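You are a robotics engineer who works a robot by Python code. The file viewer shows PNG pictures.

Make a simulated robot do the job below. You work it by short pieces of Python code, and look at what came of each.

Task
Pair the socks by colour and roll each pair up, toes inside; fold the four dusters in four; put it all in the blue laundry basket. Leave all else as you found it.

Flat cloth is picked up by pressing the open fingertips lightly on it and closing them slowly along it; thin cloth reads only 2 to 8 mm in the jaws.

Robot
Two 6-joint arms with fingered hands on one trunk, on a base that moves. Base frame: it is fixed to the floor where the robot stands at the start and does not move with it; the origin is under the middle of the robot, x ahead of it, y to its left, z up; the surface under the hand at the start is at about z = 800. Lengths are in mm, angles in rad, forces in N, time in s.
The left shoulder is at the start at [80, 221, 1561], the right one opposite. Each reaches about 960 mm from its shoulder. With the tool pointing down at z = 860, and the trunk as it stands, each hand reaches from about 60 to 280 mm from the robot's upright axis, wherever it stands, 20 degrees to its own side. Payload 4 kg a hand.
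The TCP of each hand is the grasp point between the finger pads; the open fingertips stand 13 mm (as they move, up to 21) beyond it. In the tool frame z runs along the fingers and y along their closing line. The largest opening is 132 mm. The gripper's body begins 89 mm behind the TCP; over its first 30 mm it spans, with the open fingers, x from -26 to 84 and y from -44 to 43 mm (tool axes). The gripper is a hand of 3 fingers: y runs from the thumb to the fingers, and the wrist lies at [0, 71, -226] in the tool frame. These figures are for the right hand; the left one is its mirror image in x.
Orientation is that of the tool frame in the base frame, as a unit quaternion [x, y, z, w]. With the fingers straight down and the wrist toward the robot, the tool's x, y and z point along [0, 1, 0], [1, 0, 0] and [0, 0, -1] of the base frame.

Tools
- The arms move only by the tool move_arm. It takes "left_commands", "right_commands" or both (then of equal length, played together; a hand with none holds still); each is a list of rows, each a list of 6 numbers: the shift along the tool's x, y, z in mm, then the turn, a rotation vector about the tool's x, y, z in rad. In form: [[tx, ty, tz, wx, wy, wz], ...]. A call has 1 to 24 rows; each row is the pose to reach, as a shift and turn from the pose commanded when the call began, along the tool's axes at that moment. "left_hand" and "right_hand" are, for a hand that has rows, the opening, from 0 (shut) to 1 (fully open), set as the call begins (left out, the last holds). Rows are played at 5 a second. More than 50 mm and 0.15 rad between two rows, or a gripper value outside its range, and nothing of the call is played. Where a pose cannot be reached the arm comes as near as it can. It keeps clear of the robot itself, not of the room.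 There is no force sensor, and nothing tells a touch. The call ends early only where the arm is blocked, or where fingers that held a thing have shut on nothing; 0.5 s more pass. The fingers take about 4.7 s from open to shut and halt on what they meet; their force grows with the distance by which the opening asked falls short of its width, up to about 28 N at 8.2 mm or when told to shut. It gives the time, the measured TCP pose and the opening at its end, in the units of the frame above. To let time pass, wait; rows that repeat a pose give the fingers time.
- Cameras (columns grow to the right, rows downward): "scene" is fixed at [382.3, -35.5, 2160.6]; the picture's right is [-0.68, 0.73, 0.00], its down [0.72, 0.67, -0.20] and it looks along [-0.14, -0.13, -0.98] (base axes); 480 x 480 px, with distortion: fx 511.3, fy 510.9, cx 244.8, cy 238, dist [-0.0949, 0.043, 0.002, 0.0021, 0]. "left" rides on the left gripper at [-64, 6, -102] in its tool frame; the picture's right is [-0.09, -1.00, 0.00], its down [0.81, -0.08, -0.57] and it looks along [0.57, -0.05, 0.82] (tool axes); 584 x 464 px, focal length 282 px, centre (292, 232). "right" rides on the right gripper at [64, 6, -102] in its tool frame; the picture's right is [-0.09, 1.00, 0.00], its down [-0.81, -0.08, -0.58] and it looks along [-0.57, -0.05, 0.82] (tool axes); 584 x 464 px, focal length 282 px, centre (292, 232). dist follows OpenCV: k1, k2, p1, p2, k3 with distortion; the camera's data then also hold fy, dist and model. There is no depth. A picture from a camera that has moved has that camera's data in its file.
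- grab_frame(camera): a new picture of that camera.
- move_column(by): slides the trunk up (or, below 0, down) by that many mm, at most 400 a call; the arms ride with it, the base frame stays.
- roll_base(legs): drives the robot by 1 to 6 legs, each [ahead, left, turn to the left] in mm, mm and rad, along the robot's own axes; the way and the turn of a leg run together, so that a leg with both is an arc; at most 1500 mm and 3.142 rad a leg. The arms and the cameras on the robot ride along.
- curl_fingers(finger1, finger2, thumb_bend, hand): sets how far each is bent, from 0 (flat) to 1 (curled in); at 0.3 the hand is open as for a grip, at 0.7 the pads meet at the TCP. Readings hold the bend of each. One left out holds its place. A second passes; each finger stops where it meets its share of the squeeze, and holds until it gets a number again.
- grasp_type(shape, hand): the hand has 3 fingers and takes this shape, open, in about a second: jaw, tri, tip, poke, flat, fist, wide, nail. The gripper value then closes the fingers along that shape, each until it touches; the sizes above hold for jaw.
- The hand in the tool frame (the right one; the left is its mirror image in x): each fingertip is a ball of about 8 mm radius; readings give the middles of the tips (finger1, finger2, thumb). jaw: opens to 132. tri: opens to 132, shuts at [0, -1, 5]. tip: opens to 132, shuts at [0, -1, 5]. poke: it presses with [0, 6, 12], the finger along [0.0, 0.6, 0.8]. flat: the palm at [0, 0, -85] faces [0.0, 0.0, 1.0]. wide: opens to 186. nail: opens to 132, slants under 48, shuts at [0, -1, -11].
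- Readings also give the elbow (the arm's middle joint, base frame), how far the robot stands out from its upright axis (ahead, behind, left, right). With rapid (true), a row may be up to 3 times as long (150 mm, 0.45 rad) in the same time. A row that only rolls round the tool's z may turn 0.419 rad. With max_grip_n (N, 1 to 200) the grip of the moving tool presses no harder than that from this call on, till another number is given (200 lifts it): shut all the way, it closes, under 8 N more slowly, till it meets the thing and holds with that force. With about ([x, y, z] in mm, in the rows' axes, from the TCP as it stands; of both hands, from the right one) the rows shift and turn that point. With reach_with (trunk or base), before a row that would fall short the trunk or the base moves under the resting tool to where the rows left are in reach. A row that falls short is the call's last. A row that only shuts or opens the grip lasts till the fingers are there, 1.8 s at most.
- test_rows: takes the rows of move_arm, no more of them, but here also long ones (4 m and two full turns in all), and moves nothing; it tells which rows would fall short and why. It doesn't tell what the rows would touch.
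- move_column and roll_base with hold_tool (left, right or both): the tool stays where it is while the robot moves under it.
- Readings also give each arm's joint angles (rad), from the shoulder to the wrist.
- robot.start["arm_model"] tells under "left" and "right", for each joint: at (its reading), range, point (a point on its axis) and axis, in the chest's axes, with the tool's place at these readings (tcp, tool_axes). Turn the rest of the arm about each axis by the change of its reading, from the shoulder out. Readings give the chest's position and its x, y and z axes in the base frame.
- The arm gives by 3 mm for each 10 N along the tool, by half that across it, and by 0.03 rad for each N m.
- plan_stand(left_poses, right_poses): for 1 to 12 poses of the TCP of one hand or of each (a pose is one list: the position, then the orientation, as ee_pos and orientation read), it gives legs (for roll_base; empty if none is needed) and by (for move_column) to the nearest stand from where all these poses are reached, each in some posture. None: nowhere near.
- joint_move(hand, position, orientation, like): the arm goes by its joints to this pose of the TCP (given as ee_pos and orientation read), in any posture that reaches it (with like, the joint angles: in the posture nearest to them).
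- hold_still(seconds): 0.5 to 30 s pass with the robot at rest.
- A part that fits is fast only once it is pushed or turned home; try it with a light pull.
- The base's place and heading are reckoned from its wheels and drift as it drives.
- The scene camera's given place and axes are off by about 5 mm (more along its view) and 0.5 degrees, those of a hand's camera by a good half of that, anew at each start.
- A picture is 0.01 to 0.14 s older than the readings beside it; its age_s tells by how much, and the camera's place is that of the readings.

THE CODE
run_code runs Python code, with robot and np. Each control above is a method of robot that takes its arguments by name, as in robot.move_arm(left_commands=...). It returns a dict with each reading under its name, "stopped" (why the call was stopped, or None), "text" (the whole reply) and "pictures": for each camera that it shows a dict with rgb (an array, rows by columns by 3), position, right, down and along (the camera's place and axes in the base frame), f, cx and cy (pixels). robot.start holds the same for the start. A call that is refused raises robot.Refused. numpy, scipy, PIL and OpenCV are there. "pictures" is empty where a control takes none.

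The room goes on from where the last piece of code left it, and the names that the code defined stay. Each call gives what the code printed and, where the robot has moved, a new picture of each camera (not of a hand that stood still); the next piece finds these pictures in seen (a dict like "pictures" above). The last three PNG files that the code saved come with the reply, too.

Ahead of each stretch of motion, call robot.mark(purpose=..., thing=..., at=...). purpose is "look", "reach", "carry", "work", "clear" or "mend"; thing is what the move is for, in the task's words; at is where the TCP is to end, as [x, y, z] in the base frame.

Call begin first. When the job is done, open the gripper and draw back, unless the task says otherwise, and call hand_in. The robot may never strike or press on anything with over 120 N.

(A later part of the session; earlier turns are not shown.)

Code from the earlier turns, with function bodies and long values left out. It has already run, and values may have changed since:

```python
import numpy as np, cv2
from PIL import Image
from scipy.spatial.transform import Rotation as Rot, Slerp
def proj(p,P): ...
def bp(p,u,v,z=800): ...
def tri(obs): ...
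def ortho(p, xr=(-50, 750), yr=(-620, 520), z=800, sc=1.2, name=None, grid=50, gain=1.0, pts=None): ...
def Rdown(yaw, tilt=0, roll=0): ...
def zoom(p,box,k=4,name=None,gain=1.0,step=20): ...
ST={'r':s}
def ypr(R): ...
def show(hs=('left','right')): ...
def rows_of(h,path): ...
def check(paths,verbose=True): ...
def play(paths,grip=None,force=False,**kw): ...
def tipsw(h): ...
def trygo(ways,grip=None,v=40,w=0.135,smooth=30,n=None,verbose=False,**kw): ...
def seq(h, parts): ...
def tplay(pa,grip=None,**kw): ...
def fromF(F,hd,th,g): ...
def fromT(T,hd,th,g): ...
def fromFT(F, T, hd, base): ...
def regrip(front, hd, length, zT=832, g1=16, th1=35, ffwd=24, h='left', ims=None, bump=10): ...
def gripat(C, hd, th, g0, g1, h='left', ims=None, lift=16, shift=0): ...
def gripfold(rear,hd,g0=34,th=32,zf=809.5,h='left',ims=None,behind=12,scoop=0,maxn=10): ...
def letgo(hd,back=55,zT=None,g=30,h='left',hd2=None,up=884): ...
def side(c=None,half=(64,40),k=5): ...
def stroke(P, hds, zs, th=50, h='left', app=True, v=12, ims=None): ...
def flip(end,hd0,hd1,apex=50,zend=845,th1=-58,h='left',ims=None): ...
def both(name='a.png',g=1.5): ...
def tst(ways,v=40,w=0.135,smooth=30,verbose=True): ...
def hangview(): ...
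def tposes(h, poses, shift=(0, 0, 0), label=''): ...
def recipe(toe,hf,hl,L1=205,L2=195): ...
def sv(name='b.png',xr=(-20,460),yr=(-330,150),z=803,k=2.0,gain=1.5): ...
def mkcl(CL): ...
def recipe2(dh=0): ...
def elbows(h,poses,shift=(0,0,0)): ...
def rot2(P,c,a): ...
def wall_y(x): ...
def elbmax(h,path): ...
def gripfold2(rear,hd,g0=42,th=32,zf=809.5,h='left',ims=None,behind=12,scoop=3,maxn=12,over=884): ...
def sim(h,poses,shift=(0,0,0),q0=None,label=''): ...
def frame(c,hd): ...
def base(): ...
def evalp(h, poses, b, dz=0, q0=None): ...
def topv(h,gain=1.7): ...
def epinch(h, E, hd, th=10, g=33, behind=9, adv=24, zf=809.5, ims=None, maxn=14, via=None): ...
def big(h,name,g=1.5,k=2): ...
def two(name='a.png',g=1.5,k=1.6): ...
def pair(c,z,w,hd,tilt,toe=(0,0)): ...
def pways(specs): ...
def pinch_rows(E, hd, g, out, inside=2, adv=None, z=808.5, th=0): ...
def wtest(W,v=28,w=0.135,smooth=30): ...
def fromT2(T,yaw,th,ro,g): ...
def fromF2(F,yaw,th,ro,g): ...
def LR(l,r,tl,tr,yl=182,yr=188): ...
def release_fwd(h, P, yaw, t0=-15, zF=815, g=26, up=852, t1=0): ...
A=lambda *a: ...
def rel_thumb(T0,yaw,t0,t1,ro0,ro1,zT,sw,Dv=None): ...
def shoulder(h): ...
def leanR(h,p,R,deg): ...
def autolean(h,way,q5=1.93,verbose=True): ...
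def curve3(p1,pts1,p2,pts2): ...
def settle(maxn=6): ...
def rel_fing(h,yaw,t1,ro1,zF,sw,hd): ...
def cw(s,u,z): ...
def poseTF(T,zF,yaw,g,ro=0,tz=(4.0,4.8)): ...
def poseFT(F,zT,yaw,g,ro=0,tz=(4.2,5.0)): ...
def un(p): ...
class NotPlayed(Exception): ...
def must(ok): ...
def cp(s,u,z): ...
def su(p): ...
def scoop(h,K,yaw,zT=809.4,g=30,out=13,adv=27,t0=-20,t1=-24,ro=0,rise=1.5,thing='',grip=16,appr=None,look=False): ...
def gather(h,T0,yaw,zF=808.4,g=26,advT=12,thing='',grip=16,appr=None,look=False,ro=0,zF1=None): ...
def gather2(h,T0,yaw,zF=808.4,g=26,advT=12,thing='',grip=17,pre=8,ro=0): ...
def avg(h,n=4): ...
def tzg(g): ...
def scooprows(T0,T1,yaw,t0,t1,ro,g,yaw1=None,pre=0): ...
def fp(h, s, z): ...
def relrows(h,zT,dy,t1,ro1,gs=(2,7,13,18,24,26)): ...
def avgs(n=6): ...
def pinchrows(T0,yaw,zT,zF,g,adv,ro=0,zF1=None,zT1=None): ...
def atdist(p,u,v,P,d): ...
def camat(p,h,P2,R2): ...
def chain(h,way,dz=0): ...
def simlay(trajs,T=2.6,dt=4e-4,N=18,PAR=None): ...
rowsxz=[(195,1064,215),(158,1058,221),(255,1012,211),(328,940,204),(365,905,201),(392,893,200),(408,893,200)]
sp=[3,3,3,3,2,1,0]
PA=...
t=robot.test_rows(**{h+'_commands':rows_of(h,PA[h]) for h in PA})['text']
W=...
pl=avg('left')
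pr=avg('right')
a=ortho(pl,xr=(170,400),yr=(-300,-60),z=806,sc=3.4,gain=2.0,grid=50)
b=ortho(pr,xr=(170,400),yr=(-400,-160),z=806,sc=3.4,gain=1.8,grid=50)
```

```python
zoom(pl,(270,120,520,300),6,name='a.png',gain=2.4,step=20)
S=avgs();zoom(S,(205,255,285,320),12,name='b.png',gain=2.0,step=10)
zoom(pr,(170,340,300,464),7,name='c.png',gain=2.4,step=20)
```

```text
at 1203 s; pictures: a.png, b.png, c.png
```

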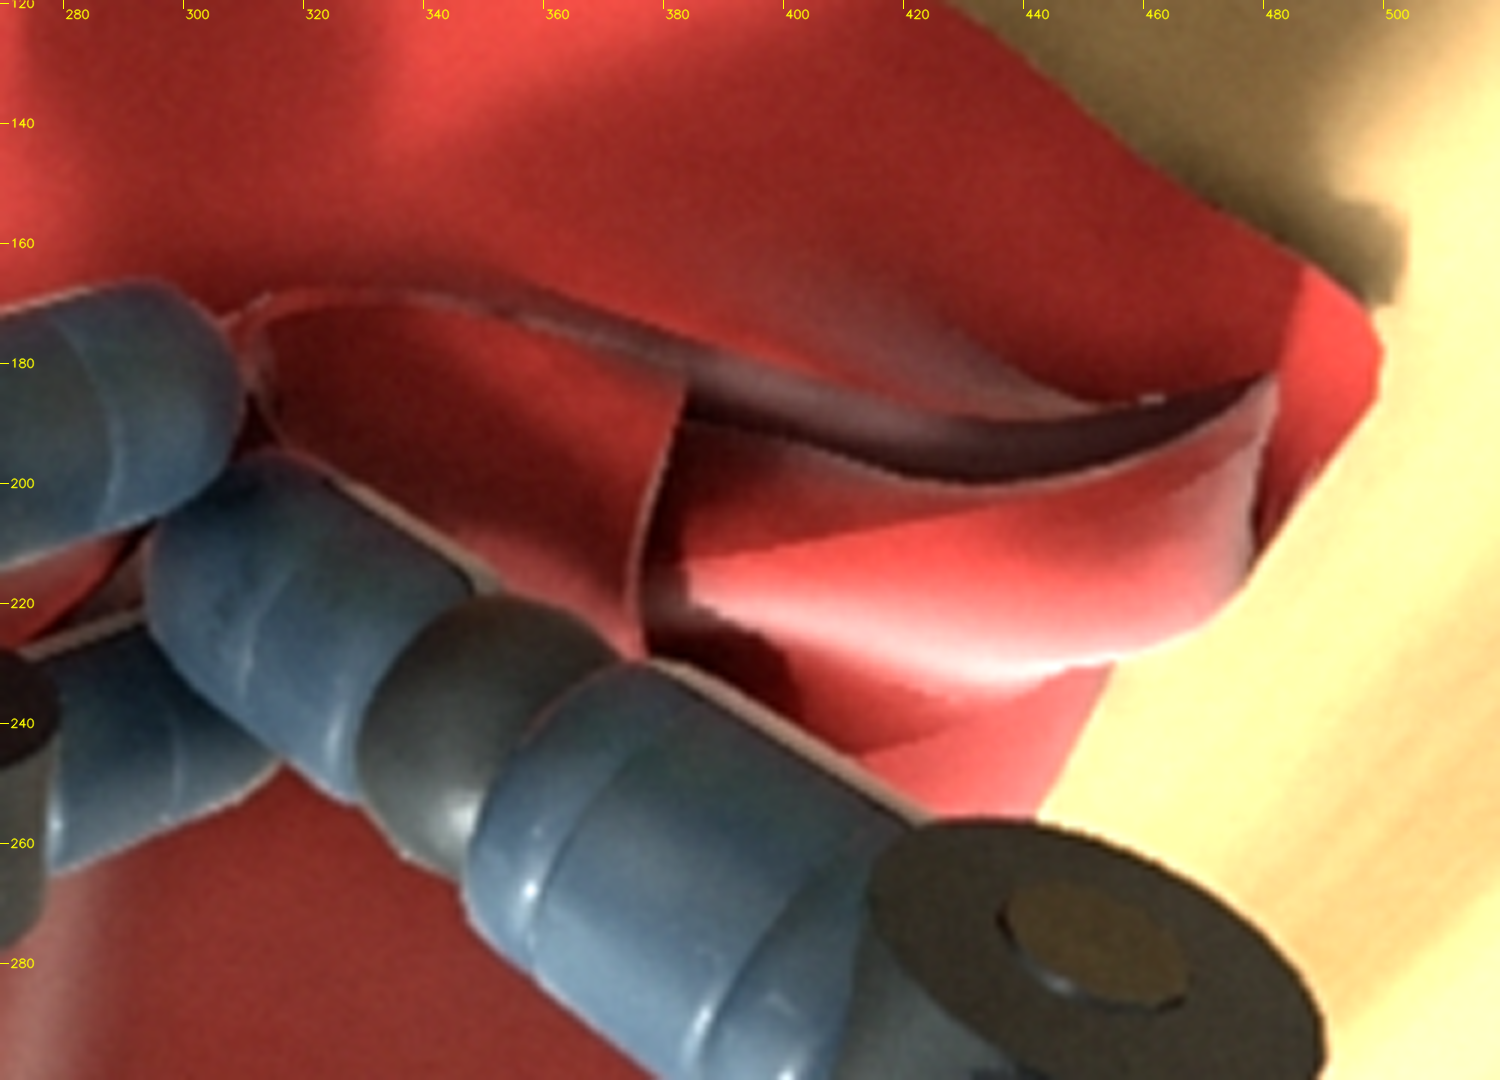

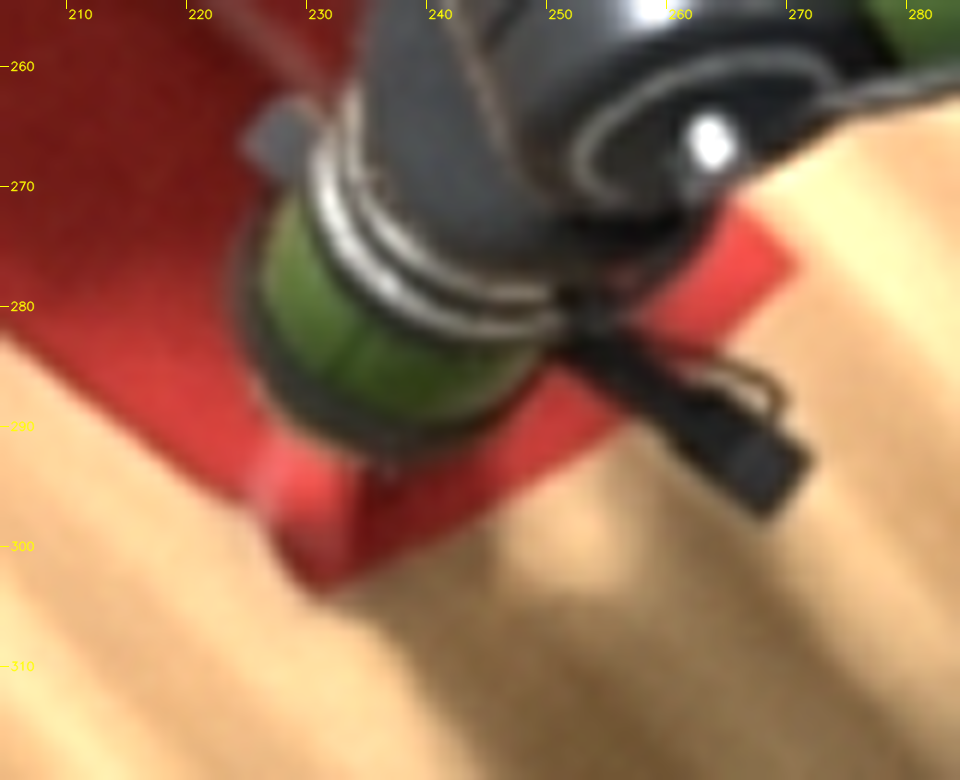

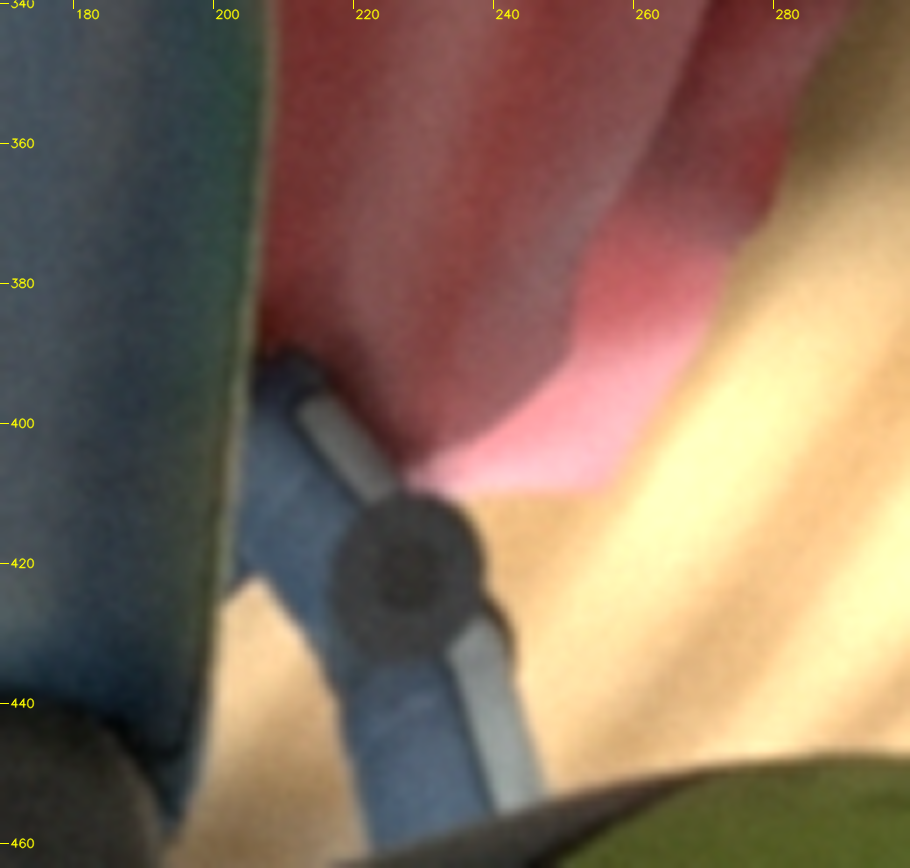

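```python
robot.mark(purpose='work',thing='red duster: first fold',at=[250,-150,821])
W={'left':[(A(250,-150,821),Rdown(184,-4,2))],'right':[(A(241,-333,820),Rdown(204,-4,0))]}
must(trygo(W,v=10))
robot.mark(purpose='clear',thing='red duster: let go of the left pinch',at=[262,-140,868])
rr=relrows('left',816.5,2,0,0)
P=seq('left',[('rows',rr),('way',[(A(243,-148,842),Rdown(186,-2,0)),(A(262,-140,868),Rdown(192,-4,0))],dict(v=18))])
must(tplay({'left':P},{'left':28/132}))
show();pl=avg('left');zoom(pl,(130,20,520,330),4,name='a.png',gain=2.2,step=20);sv('b.png',xr=(150,420),yr=(-400,-40),k=2.6)
```

```text
t 1207.2 stopped None chest [-178.3, -188.7, 1481.4]
left [ 261.4 -138.8  868.6] [-1.68e+02 -4.00e+00  1.00e-01] cmd [ 262. -140.  868.] gap 27.5 q [-0.53, -0.07, 1.74, -0.44, -1.21, -2.33] tips [[-11.6, 22.5, 4.1], [12.2, 21.4, 5.2], [0.0, -23.7, 3.9]]
right [ 243.2 -332.2  824.9] [-1.56e+02 -3.60e+00  1.00e-01] cmd [ 241. -333.  820.] gap 0.0 q [-0.19, -0.22, 1.74, 0.17, -0.91, 2.85] tips [[12.2, 0.8, 3.4], [-11.8, 5.3, 5.4], [-0.2, -5.3, 4.9]]
at 1207 s; pictures: scene, right, left, a.png, b.png
```

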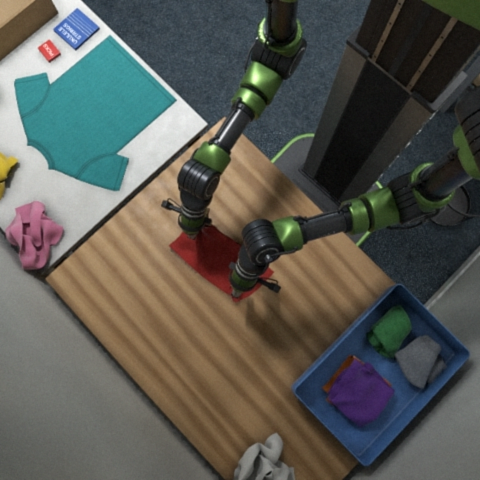

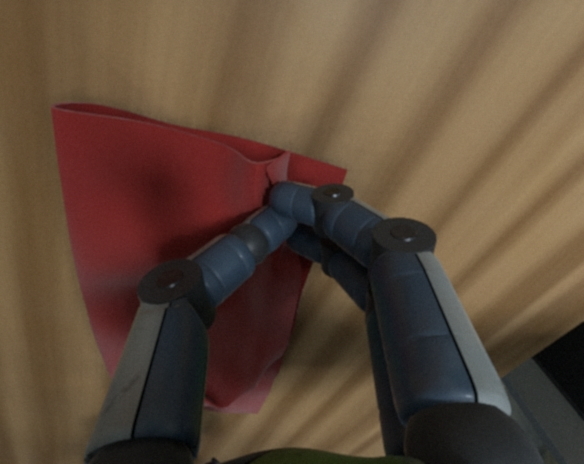

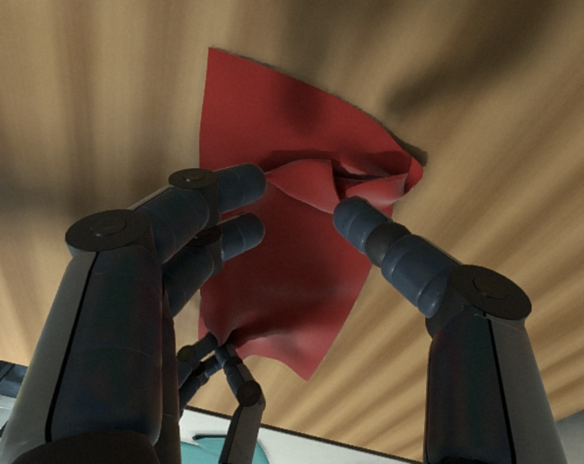

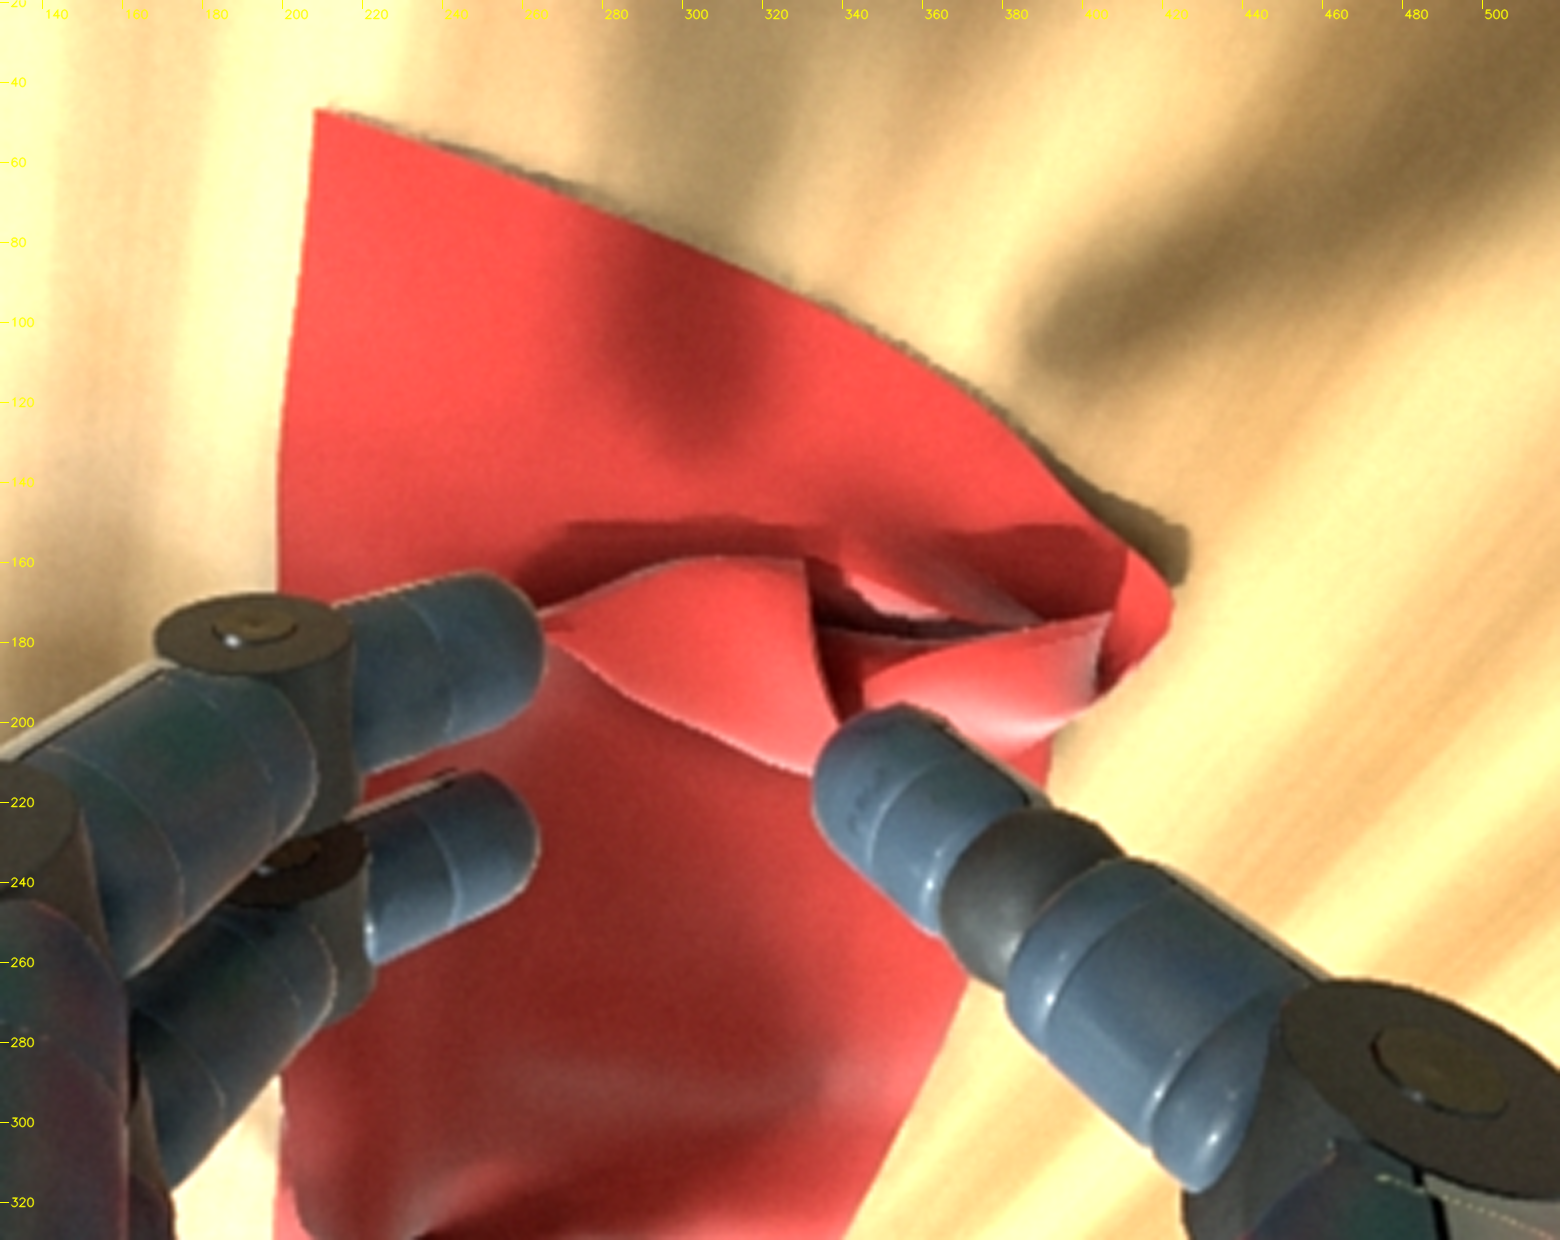

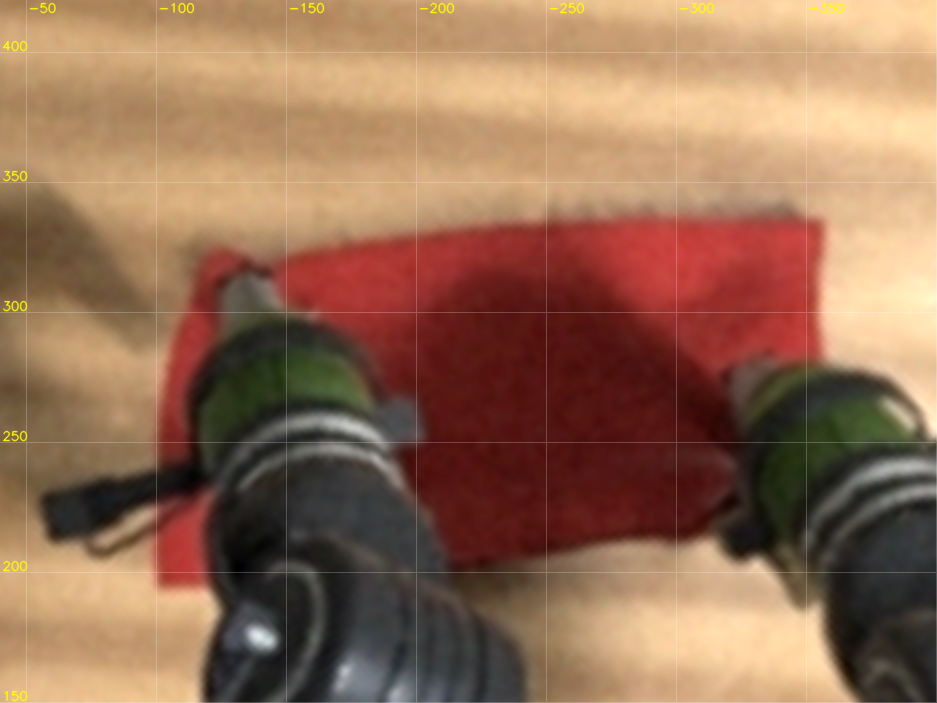

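```python
p1=pl
c0=bp(p1,330,159,818);print(c0,bp(p1,330,159,810),bp(p1,330,159,826))
robot.mark(purpose='reach',thing='red duster: pleated corner of the top layer',at=[280,-128,856])
must(trygo({'left':[(A(280,-128,856),Rdown(236,-12,0))]},v=20))
show();p2=avg('left');
a=zoom(p1,(240,120,440,260),4.5,gain=2.2,step=20);b=zoom(p2,(200,100,400,300),4.5,gain=2.2,step=20)
Image.fromarray(a).save('a.png');Image.fromarray(b).save('b.png')
```

```text
[ 274.82299869 -126.17530517  818.        ] [ 276.20982215 -128.83545185  810.        ] [ 273.43617523 -123.5151585   826.        ]
t 1209.0 stopped None chest [-178.0, -188.8, 1481.4]
left [ 280.2 -127.5  856.8] [-124.   -12.     0.2] cmd [ 280. -128.  856.] gap 27.5 q [-0.45, 0.06, 1.57, -0.48, -1.56, -1.72] tips [[-11.6, 22.5, 4.1], [12.2, 21.4, 5.2], [0.0, -23.7, 3.9]]
right [ 243.2 -332.3  824.9] [-1.56e+02 -3.60e+00  1.00e-01] cmd [ 241. -333.  820.] gap 0.0 q [-0.2, -0.22, 1.75, 0.17, -0.91, 2.85] tips [[12.3, 0.2, 3.0], [-11.8, 5.3, 5.4], [-0.2, -5.3, 4.9]]
at 1209 s; pictures: scene, left, a.png, b.png
```

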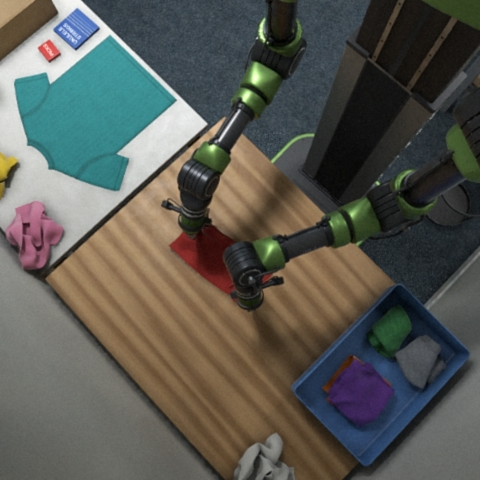

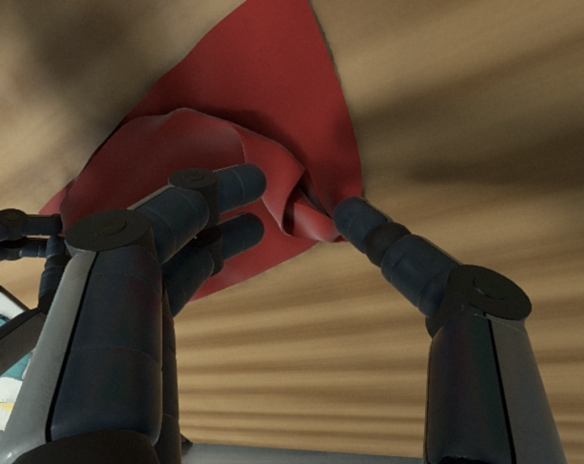

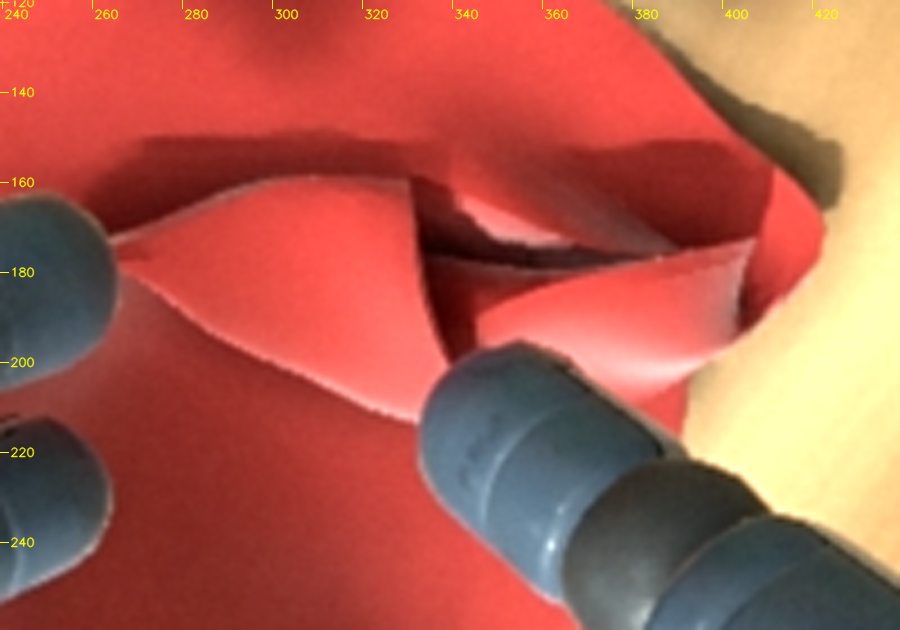

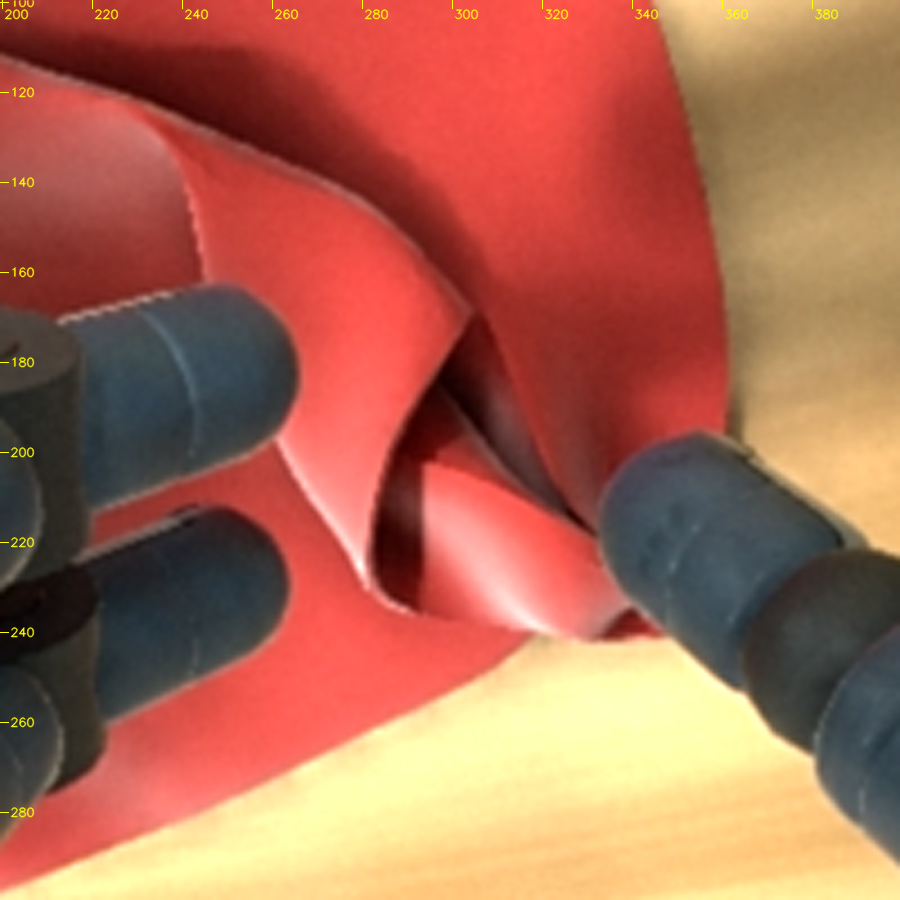

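```python
print('corner',tri([(p1,330.5,159),(p2,304,168)]))
print('apex',tri([(p1,265,176),(p2,233,127)]))
print('shadowpt',tri([(p1,346,189),(p2,293.5,202)]))
print('spine pt',tri([(p1,407,172),(p2,341,233)]))
def curve3(pa,uva,pb,poly):
    # point of view a matched to polyline in view b
    best=None
    for z in np.arange(800,850,0.25):
        X=bp(pa,*uva,z);u=proj(pb,X);P=np.array(poly,float)
        d=min(np.linalg.norm(u-(a+np.clip(np.dot(u-a,b-a)/np.dot(b-a,b-a),0,1)*(b-a))) for a,b in zip(P,P[1:]))
        if best is None or d<best[0]: best=(round(d,1),np.round(X,1))
    return best
top=[(200,111),(228,121),(255,133),(278,143),(292,156),(304,168)];side=[(304,168),(296,182),(287,198),(282,215),(282,230),(290,235)]
for uv in ((315,158),(300,159),(285,164),(270,172)): print('top',uv,curve3(p1,uv,p2,top))
for uv in ((332,172),(335,188),(339,199)): print('side',uv,curve3(p1,uv,p2,side))
for uv in ((280,188),(300,199),(320,209)): print('ridge',uv,curve3(p1,uv,p2,[(236,130),(243,150),(246,163),(261,197),(281,229)]))
for uv in ((335,176),(355,179),(375,178)): print('mid',uv,curve3(p1,uv,p2,[(297,185),(312,205),(333,219)]))
a=ortho(p1,xr=(190,340),yr=(-200,-80),z=816,sc=6,gain=2.2,grid=20);b=ortho(p2,xr=(190,340),yr=(-200,-80),z=816,sc=6,gain=2.2,grid=20)
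Image.fromarray(np.hstack([a,b])).save('a.png')
```

```text
corner (array([ 280.85047341, -136.73399992,  785.03441036]), [array([ 0.1, -0.4]), array([-0.4,  0.2])])
apex (array([ 239.49681642, -183.47305545,  746.59354187]), [array([-1.2,  1.3]), array([ 2. , -0.2])])
shadowpt (array([ 298.19588138, -152.36248181,  789.9855343 ]), [array([-0.2,  0.4]), array([ 0.4, -0.1])])
spine pt (array([ 320.49270486, -123.25836104,  812.0464044 ]), [array([-2.6,  3.1]), array([ 3.6, -0.6])])
top (315, 158) (np.float64(0.8), array([ 268.9, -134.4,  800.5]))
top (300, 159) (np.float64(1.4), array([ 260.3, -138.2,  800. ]))
top (285, 164) (np.float64(2.0), array([ 252.2, -144.4,  800. ]))
top (270, 172) (np.float64(4.0), array([ 244.5, -152.8,  800. ]))
side (332, 172) (np.float64(0.0), array([ 281.9, -139. ,  802. ]))
side (335, 188) (np.float64(0.0), array([ 286.2, -145.5,  809.2]))
side (339, 199) (np.float64(0.0), array([ 289.3, -147.8,  817.8]))
ridge (280, 188) (np.float64(0.0), array([ 252.7, -144.5,  834. ]))
ridge (300, 199) (np.float64(0.6), array([ 269.1, -164.9,  800.2]))
ridge (320, 209) (np.float64(1.5), array([ 284.7, -167.8,  800. ]))
mid (335, 176) (np.float64(1.7), array([ 285.2, -141.6,  800. ]))
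mid (355, 179) (np.float64(1.3), array([ 298. , -139.3,  800.2]))
mid (375, 178) (np.float64(1.8), array([ 309.7, -134.6,  800. ]))
at 1209 s; pictures: a.png
```

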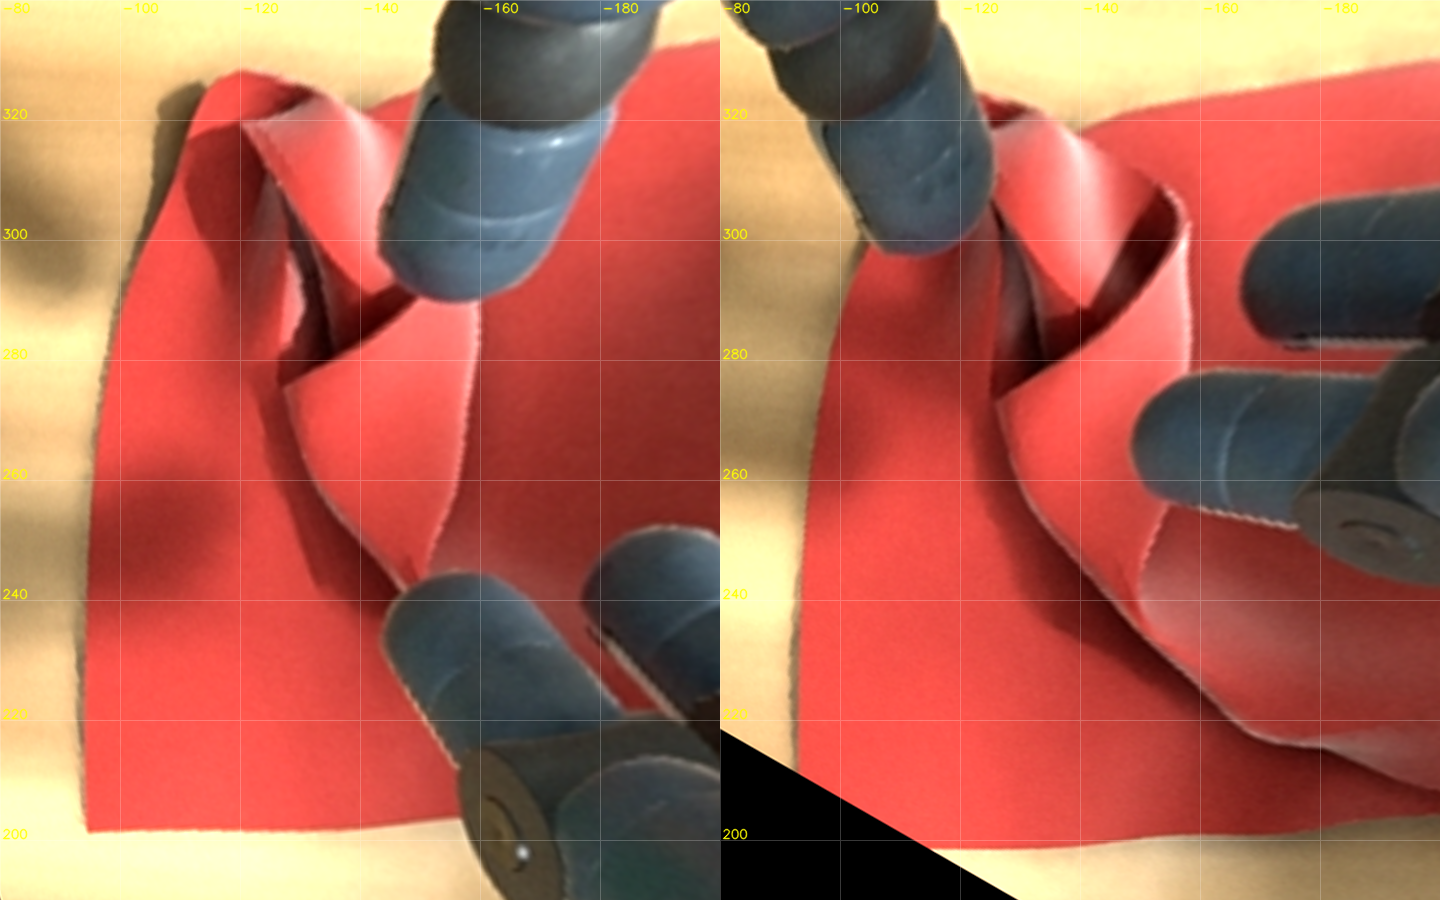

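```python
yw=255;F=A(266,-148,819.5)
pz=poseFT(F,813.5,yw,27.5);print(pz[0],ypr(pz[1]))
robot.mark(purpose='reach',thing='red duster: pleated corner of the top layer',at=pz[0].tolist())
must(trygo({'left':[(pz[0]+A(0,0,16),pz[1]),pz]},v=12,smooth=10))
show();print(np.round(tipsw('left'),1));p3=avg('left')
zoom(p3,(190,100,410,300),5,name='a.png',gain=2.3,step=20)
ortho(p3,xr=(190,340),yr=(-200,-80),z=812,sc=6,gain=2.2,grid=20,name='b.png',pts=tipsw('left'))
```

```text
[ 271.7609515  -126.49983631  821.11768321] [-105.    -8.8    0. ]
t 1210.5 stopped None chest [-178.0, -188.8, 1481.4]
left [ 271.5 -125.7  821.9] [-105.1   -8.8    0.4] cmd [ 271.8 -126.5  821.1] gap 27.5 q [-0.48, 0.08, 1.45, -0.53, -1.64, -1.35] tips [[-11.6, 22.5, 4.1], [12.2, 21.4, 5.2], [0.0, -23.7, 3.9]]
right [ 243.2 -332.3  824.9] [-1.56e+02 -3.60e+00  1.00e-01] cmd [ 241. -333.  820.] gap 0.0 q [-0.2, -0.22, 1.75, 0.17, -0.91, 2.85] tips [[12.3, 0.2, 3.0], [-11.8, 5.3, 5.4], [-0.2, -5.3, 4.9]]
[[ 254.4 -144.8  821.2]
 [ 277.6 -150.1  820.1]
 [ 277.5 -103.7  814.4]]
at 1211 s; pictures: scene, left, a.png, b.png
```

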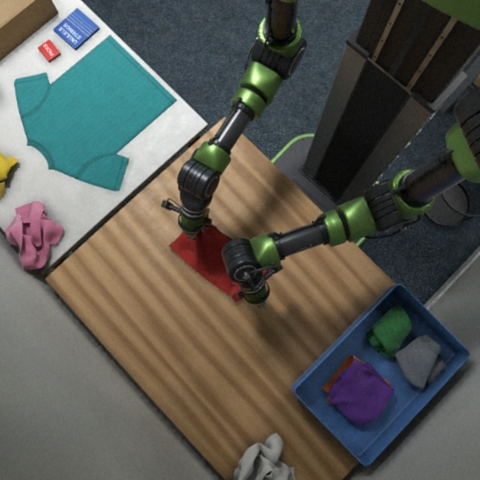

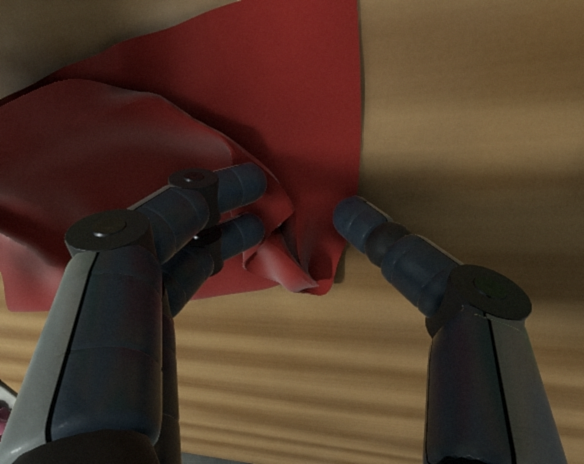

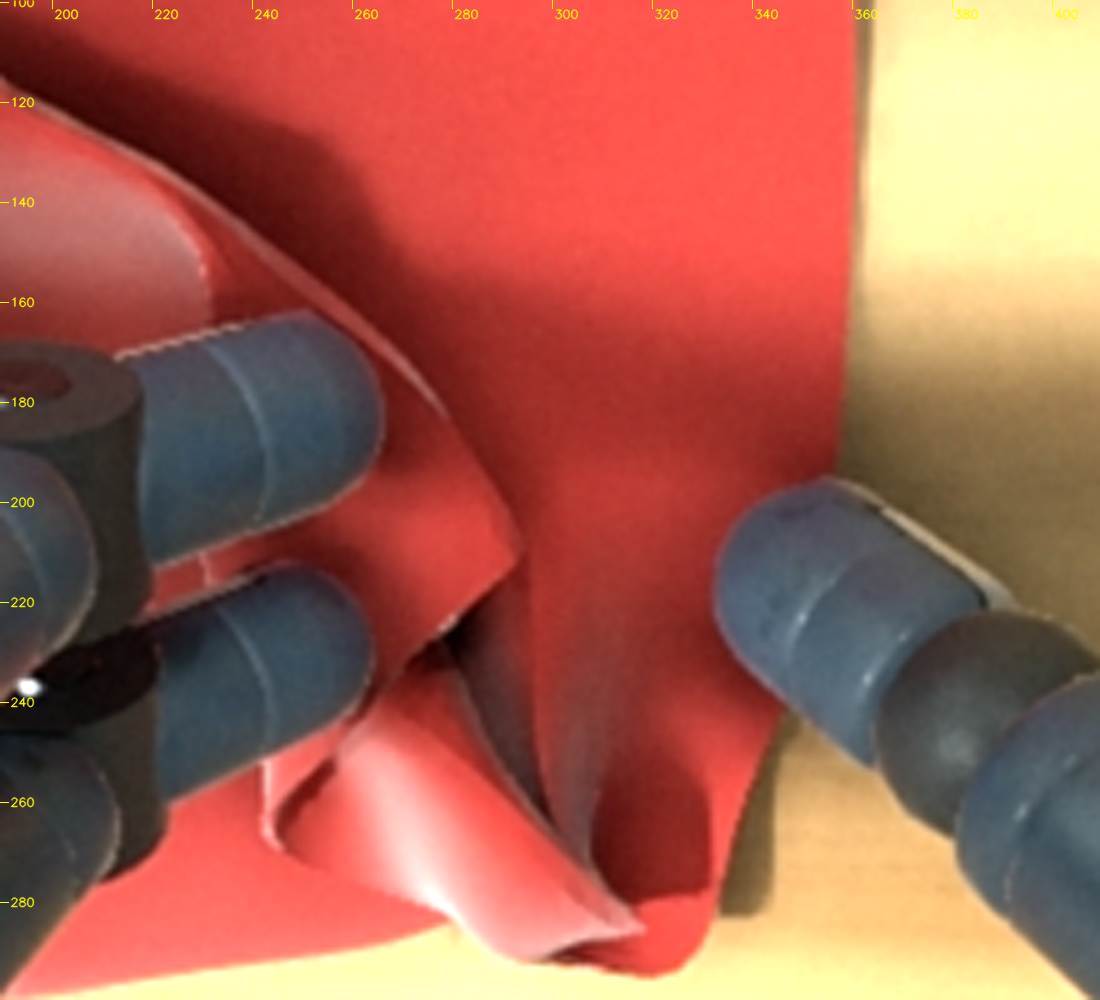

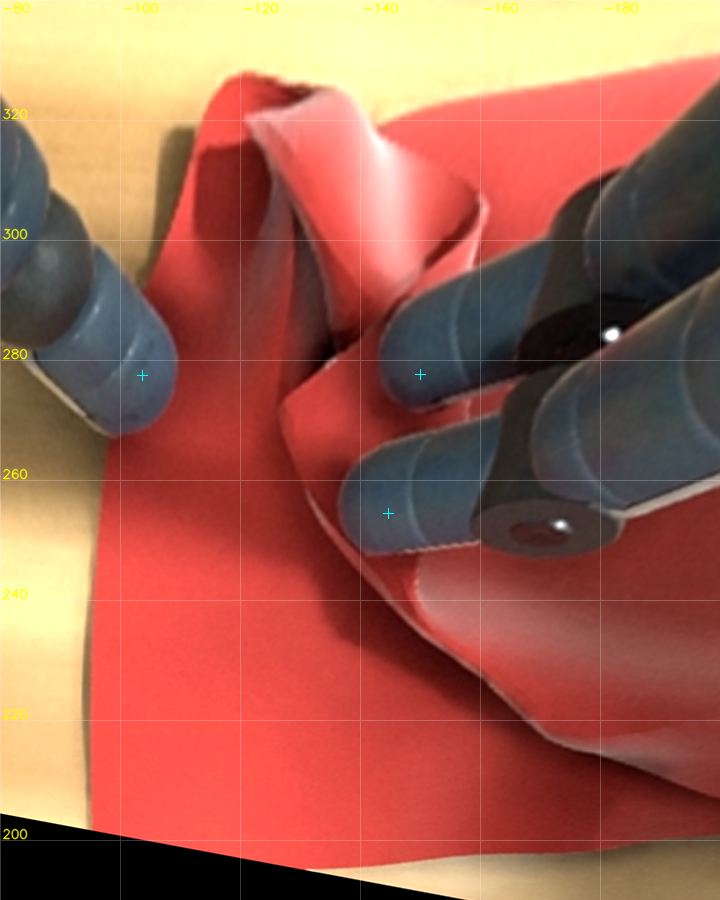

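```python
print('corner',tri([(p1,330.5,159),(p2,304,168),(p3,294,208)]))
print('spine pt',tri([(p1,407,172),(p3,318,285)]))
print('kink',tri([(p2,181,108),(p3,160,96)]))
print(p1['position'],p2['position'],p3['position'])
top3=[(190,116),(215,129),(240,146),(262,164),(279,182),(294,208)]
for uv in ((315,158),(300,159),(285,164),(270,172)): print('top',uv,curve3(p1,uv,p3,top3))
for uv in ((335,176),(355,179),(375,178)): print('mid',uv,curve3(p1,uv,p3,[(279,227),(288,249),(302,270),(318,285)]))
print('mouth',tri([(p2,283,232),(p3,243,267)]))
```

```text
corner (array([ 276.82303406, -130.07023776,  802.69064115]), [array([-0.8, -2.1]), array([1.2, 0.7]), array([-2.8,  1. ])])
spine pt (array([ 321.4632483 , -121.3245222 ,  810.74824084]), [array([ 0. , -0.2]), array([-0.1,  0.1])])
kink (array([ 217.14806354, -169.19286114,  816.43519439]), [array([ 1.3, -0.8]), array([-2.1,  0.5])])
[248.3 -75.3 971. ] [234.7 -78.4 958.1] [210.9 -99.2 923.8]
top (315, 158) (np.float64(4.2), array([ 268.9, -134.5,  800.2]))
top (300, 159) (np.float64(3.5), array([ 260.3, -138.2,  800. ]))
top (285, 164) (np.float64(4.4), array([ 252.2, -144.4,  800. ]))
top (270, 172) (np.float64(6.5), array([ 244.5, -152.8,  800. ]))
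mid (335, 176) (np.float64(3.3), array([ 282.8, -137.5,  810.8]))
mid (355, 179) (np.float64(2.4), array([ 298. , -139.4,  800. ]))
mid (375, 178) (np.float64(0.0), array([ 308.7, -133.7,  802.8]))
mouth (array([ 307.70058696, -161.74559524,  809.55440438]), [array([-0.7,  0.4]), array([ 0.9, -0.3])])
at 1211 s; pictures: none, as the robot has not moved
```

```python
F=A(267,-149,815.3);pz=poseFT(F,811.0,yw,27.5)
must(tplay({'left':[pz,pz]}))
print(np.round(tipsw('left'),1),ST['r']['left_fingertips']);p4=avg('left')
zoom(p4,(190,100,410,300),5,name='a.png',gain=2.3,step=20)
ortho(p4,xr=(190,340),yr=(-200,-80),z=808,sc=6,gain=2.2,grid=20,name='b.png',pts=tipsw('left'))
```

```text
[[ 255.9 -145.7  817.4]
 [ 279.1 -151.   816.2]
 [ 279.  -104.4  812.3]] [[-11.6, 22.5, 4.1], [12.2, 21.4, 5.2], [0.0, -23.7, 3.9]]
at 1211 s; pictures: scene, left, a.png, b.png
```

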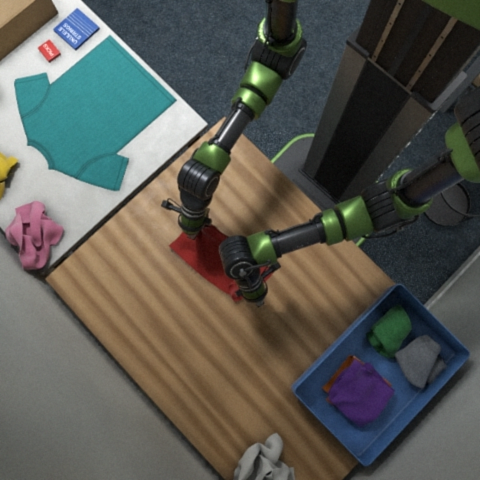

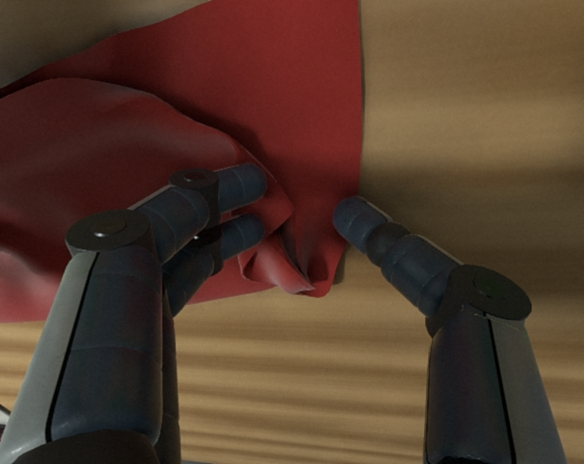

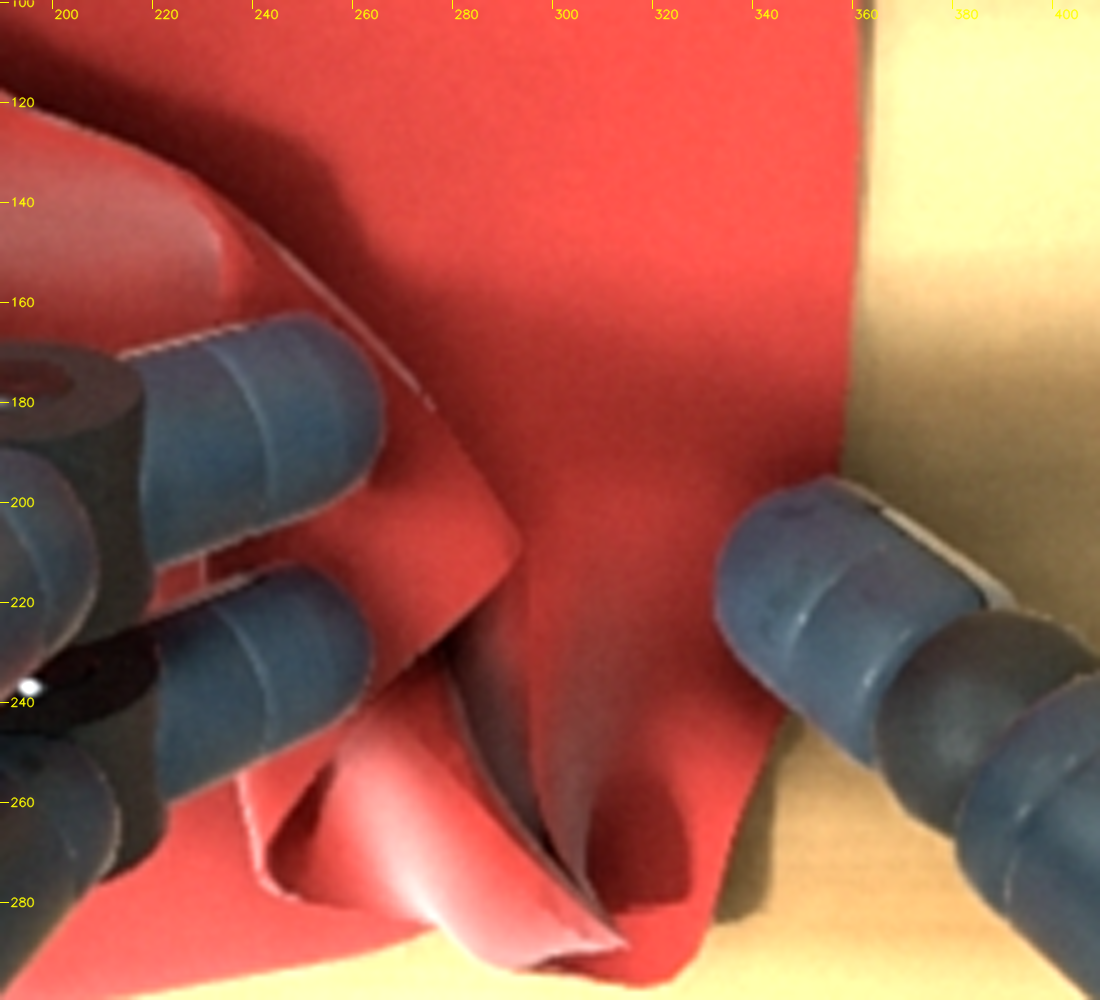

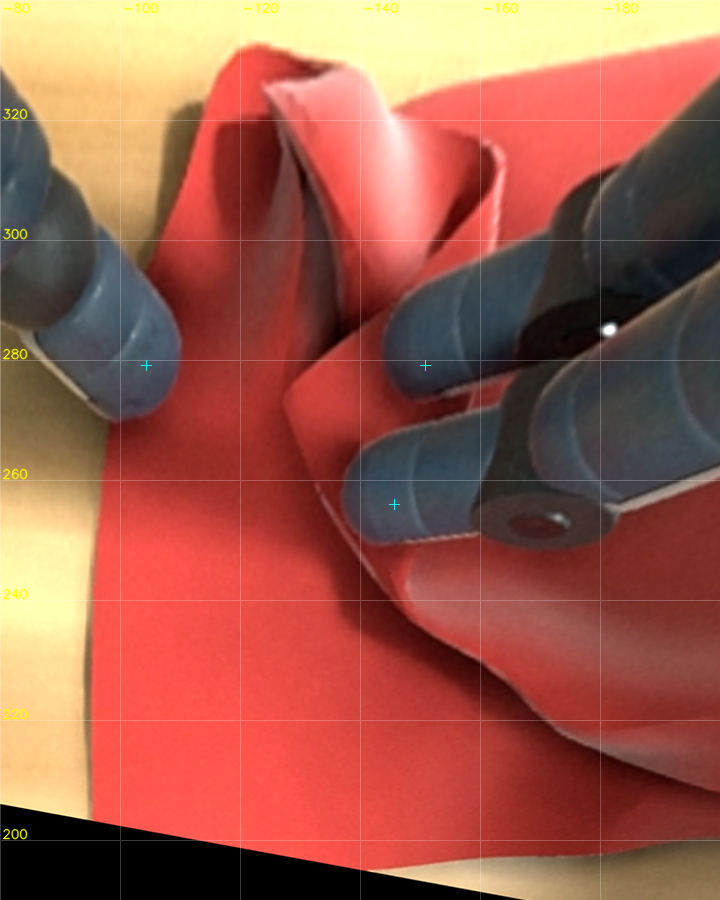

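```python
C0=A(217,-167,0)
def arcF(deg,zF,yw,zT=817):
    r0=A(267,-149,0)-C0;F=C0+Rot.from_euler('z',deg,degrees=True).apply(r0);F[2]=zF
    return poseFT(F,zT,yw,27.5,ro=0)
rows=[arcF(6,814.8,260,813),arcF(13,814.2,266,815),arcF(20,813.7,272,816),arcF(26,813.4,277,816)]
robot.mark(purpose='work',thing='red duster: stroke the pleated corner out flat',at=rows[-1][0].tolist())
must(tplay({'left':rows}))
print(np.round(tipsw('left'),1),ST['r']['left_fingertips']);p4=avg('left')
zoom(p4,(170,80,430,320),4.5,name='a.png',gain=2.3,step=20)
ortho(p4,xr=(180,340),yr=(-200,-70),z=807,sc=6,gain=2.2,grid=20,name='b.png',pts=tipsw('left'))
```

```text
[[ 242.9 -130.6  815. ]
 [ 266.9 -128.6  813.9]
 [ 249.   -83.4  817.1]] [[-11.6, 22.5, 4.1], [12.5, 23.3, 5.1], [0.0, -23.7, 3.9]]
at 1213 s; pictures: scene, left, a.png, b.png
```

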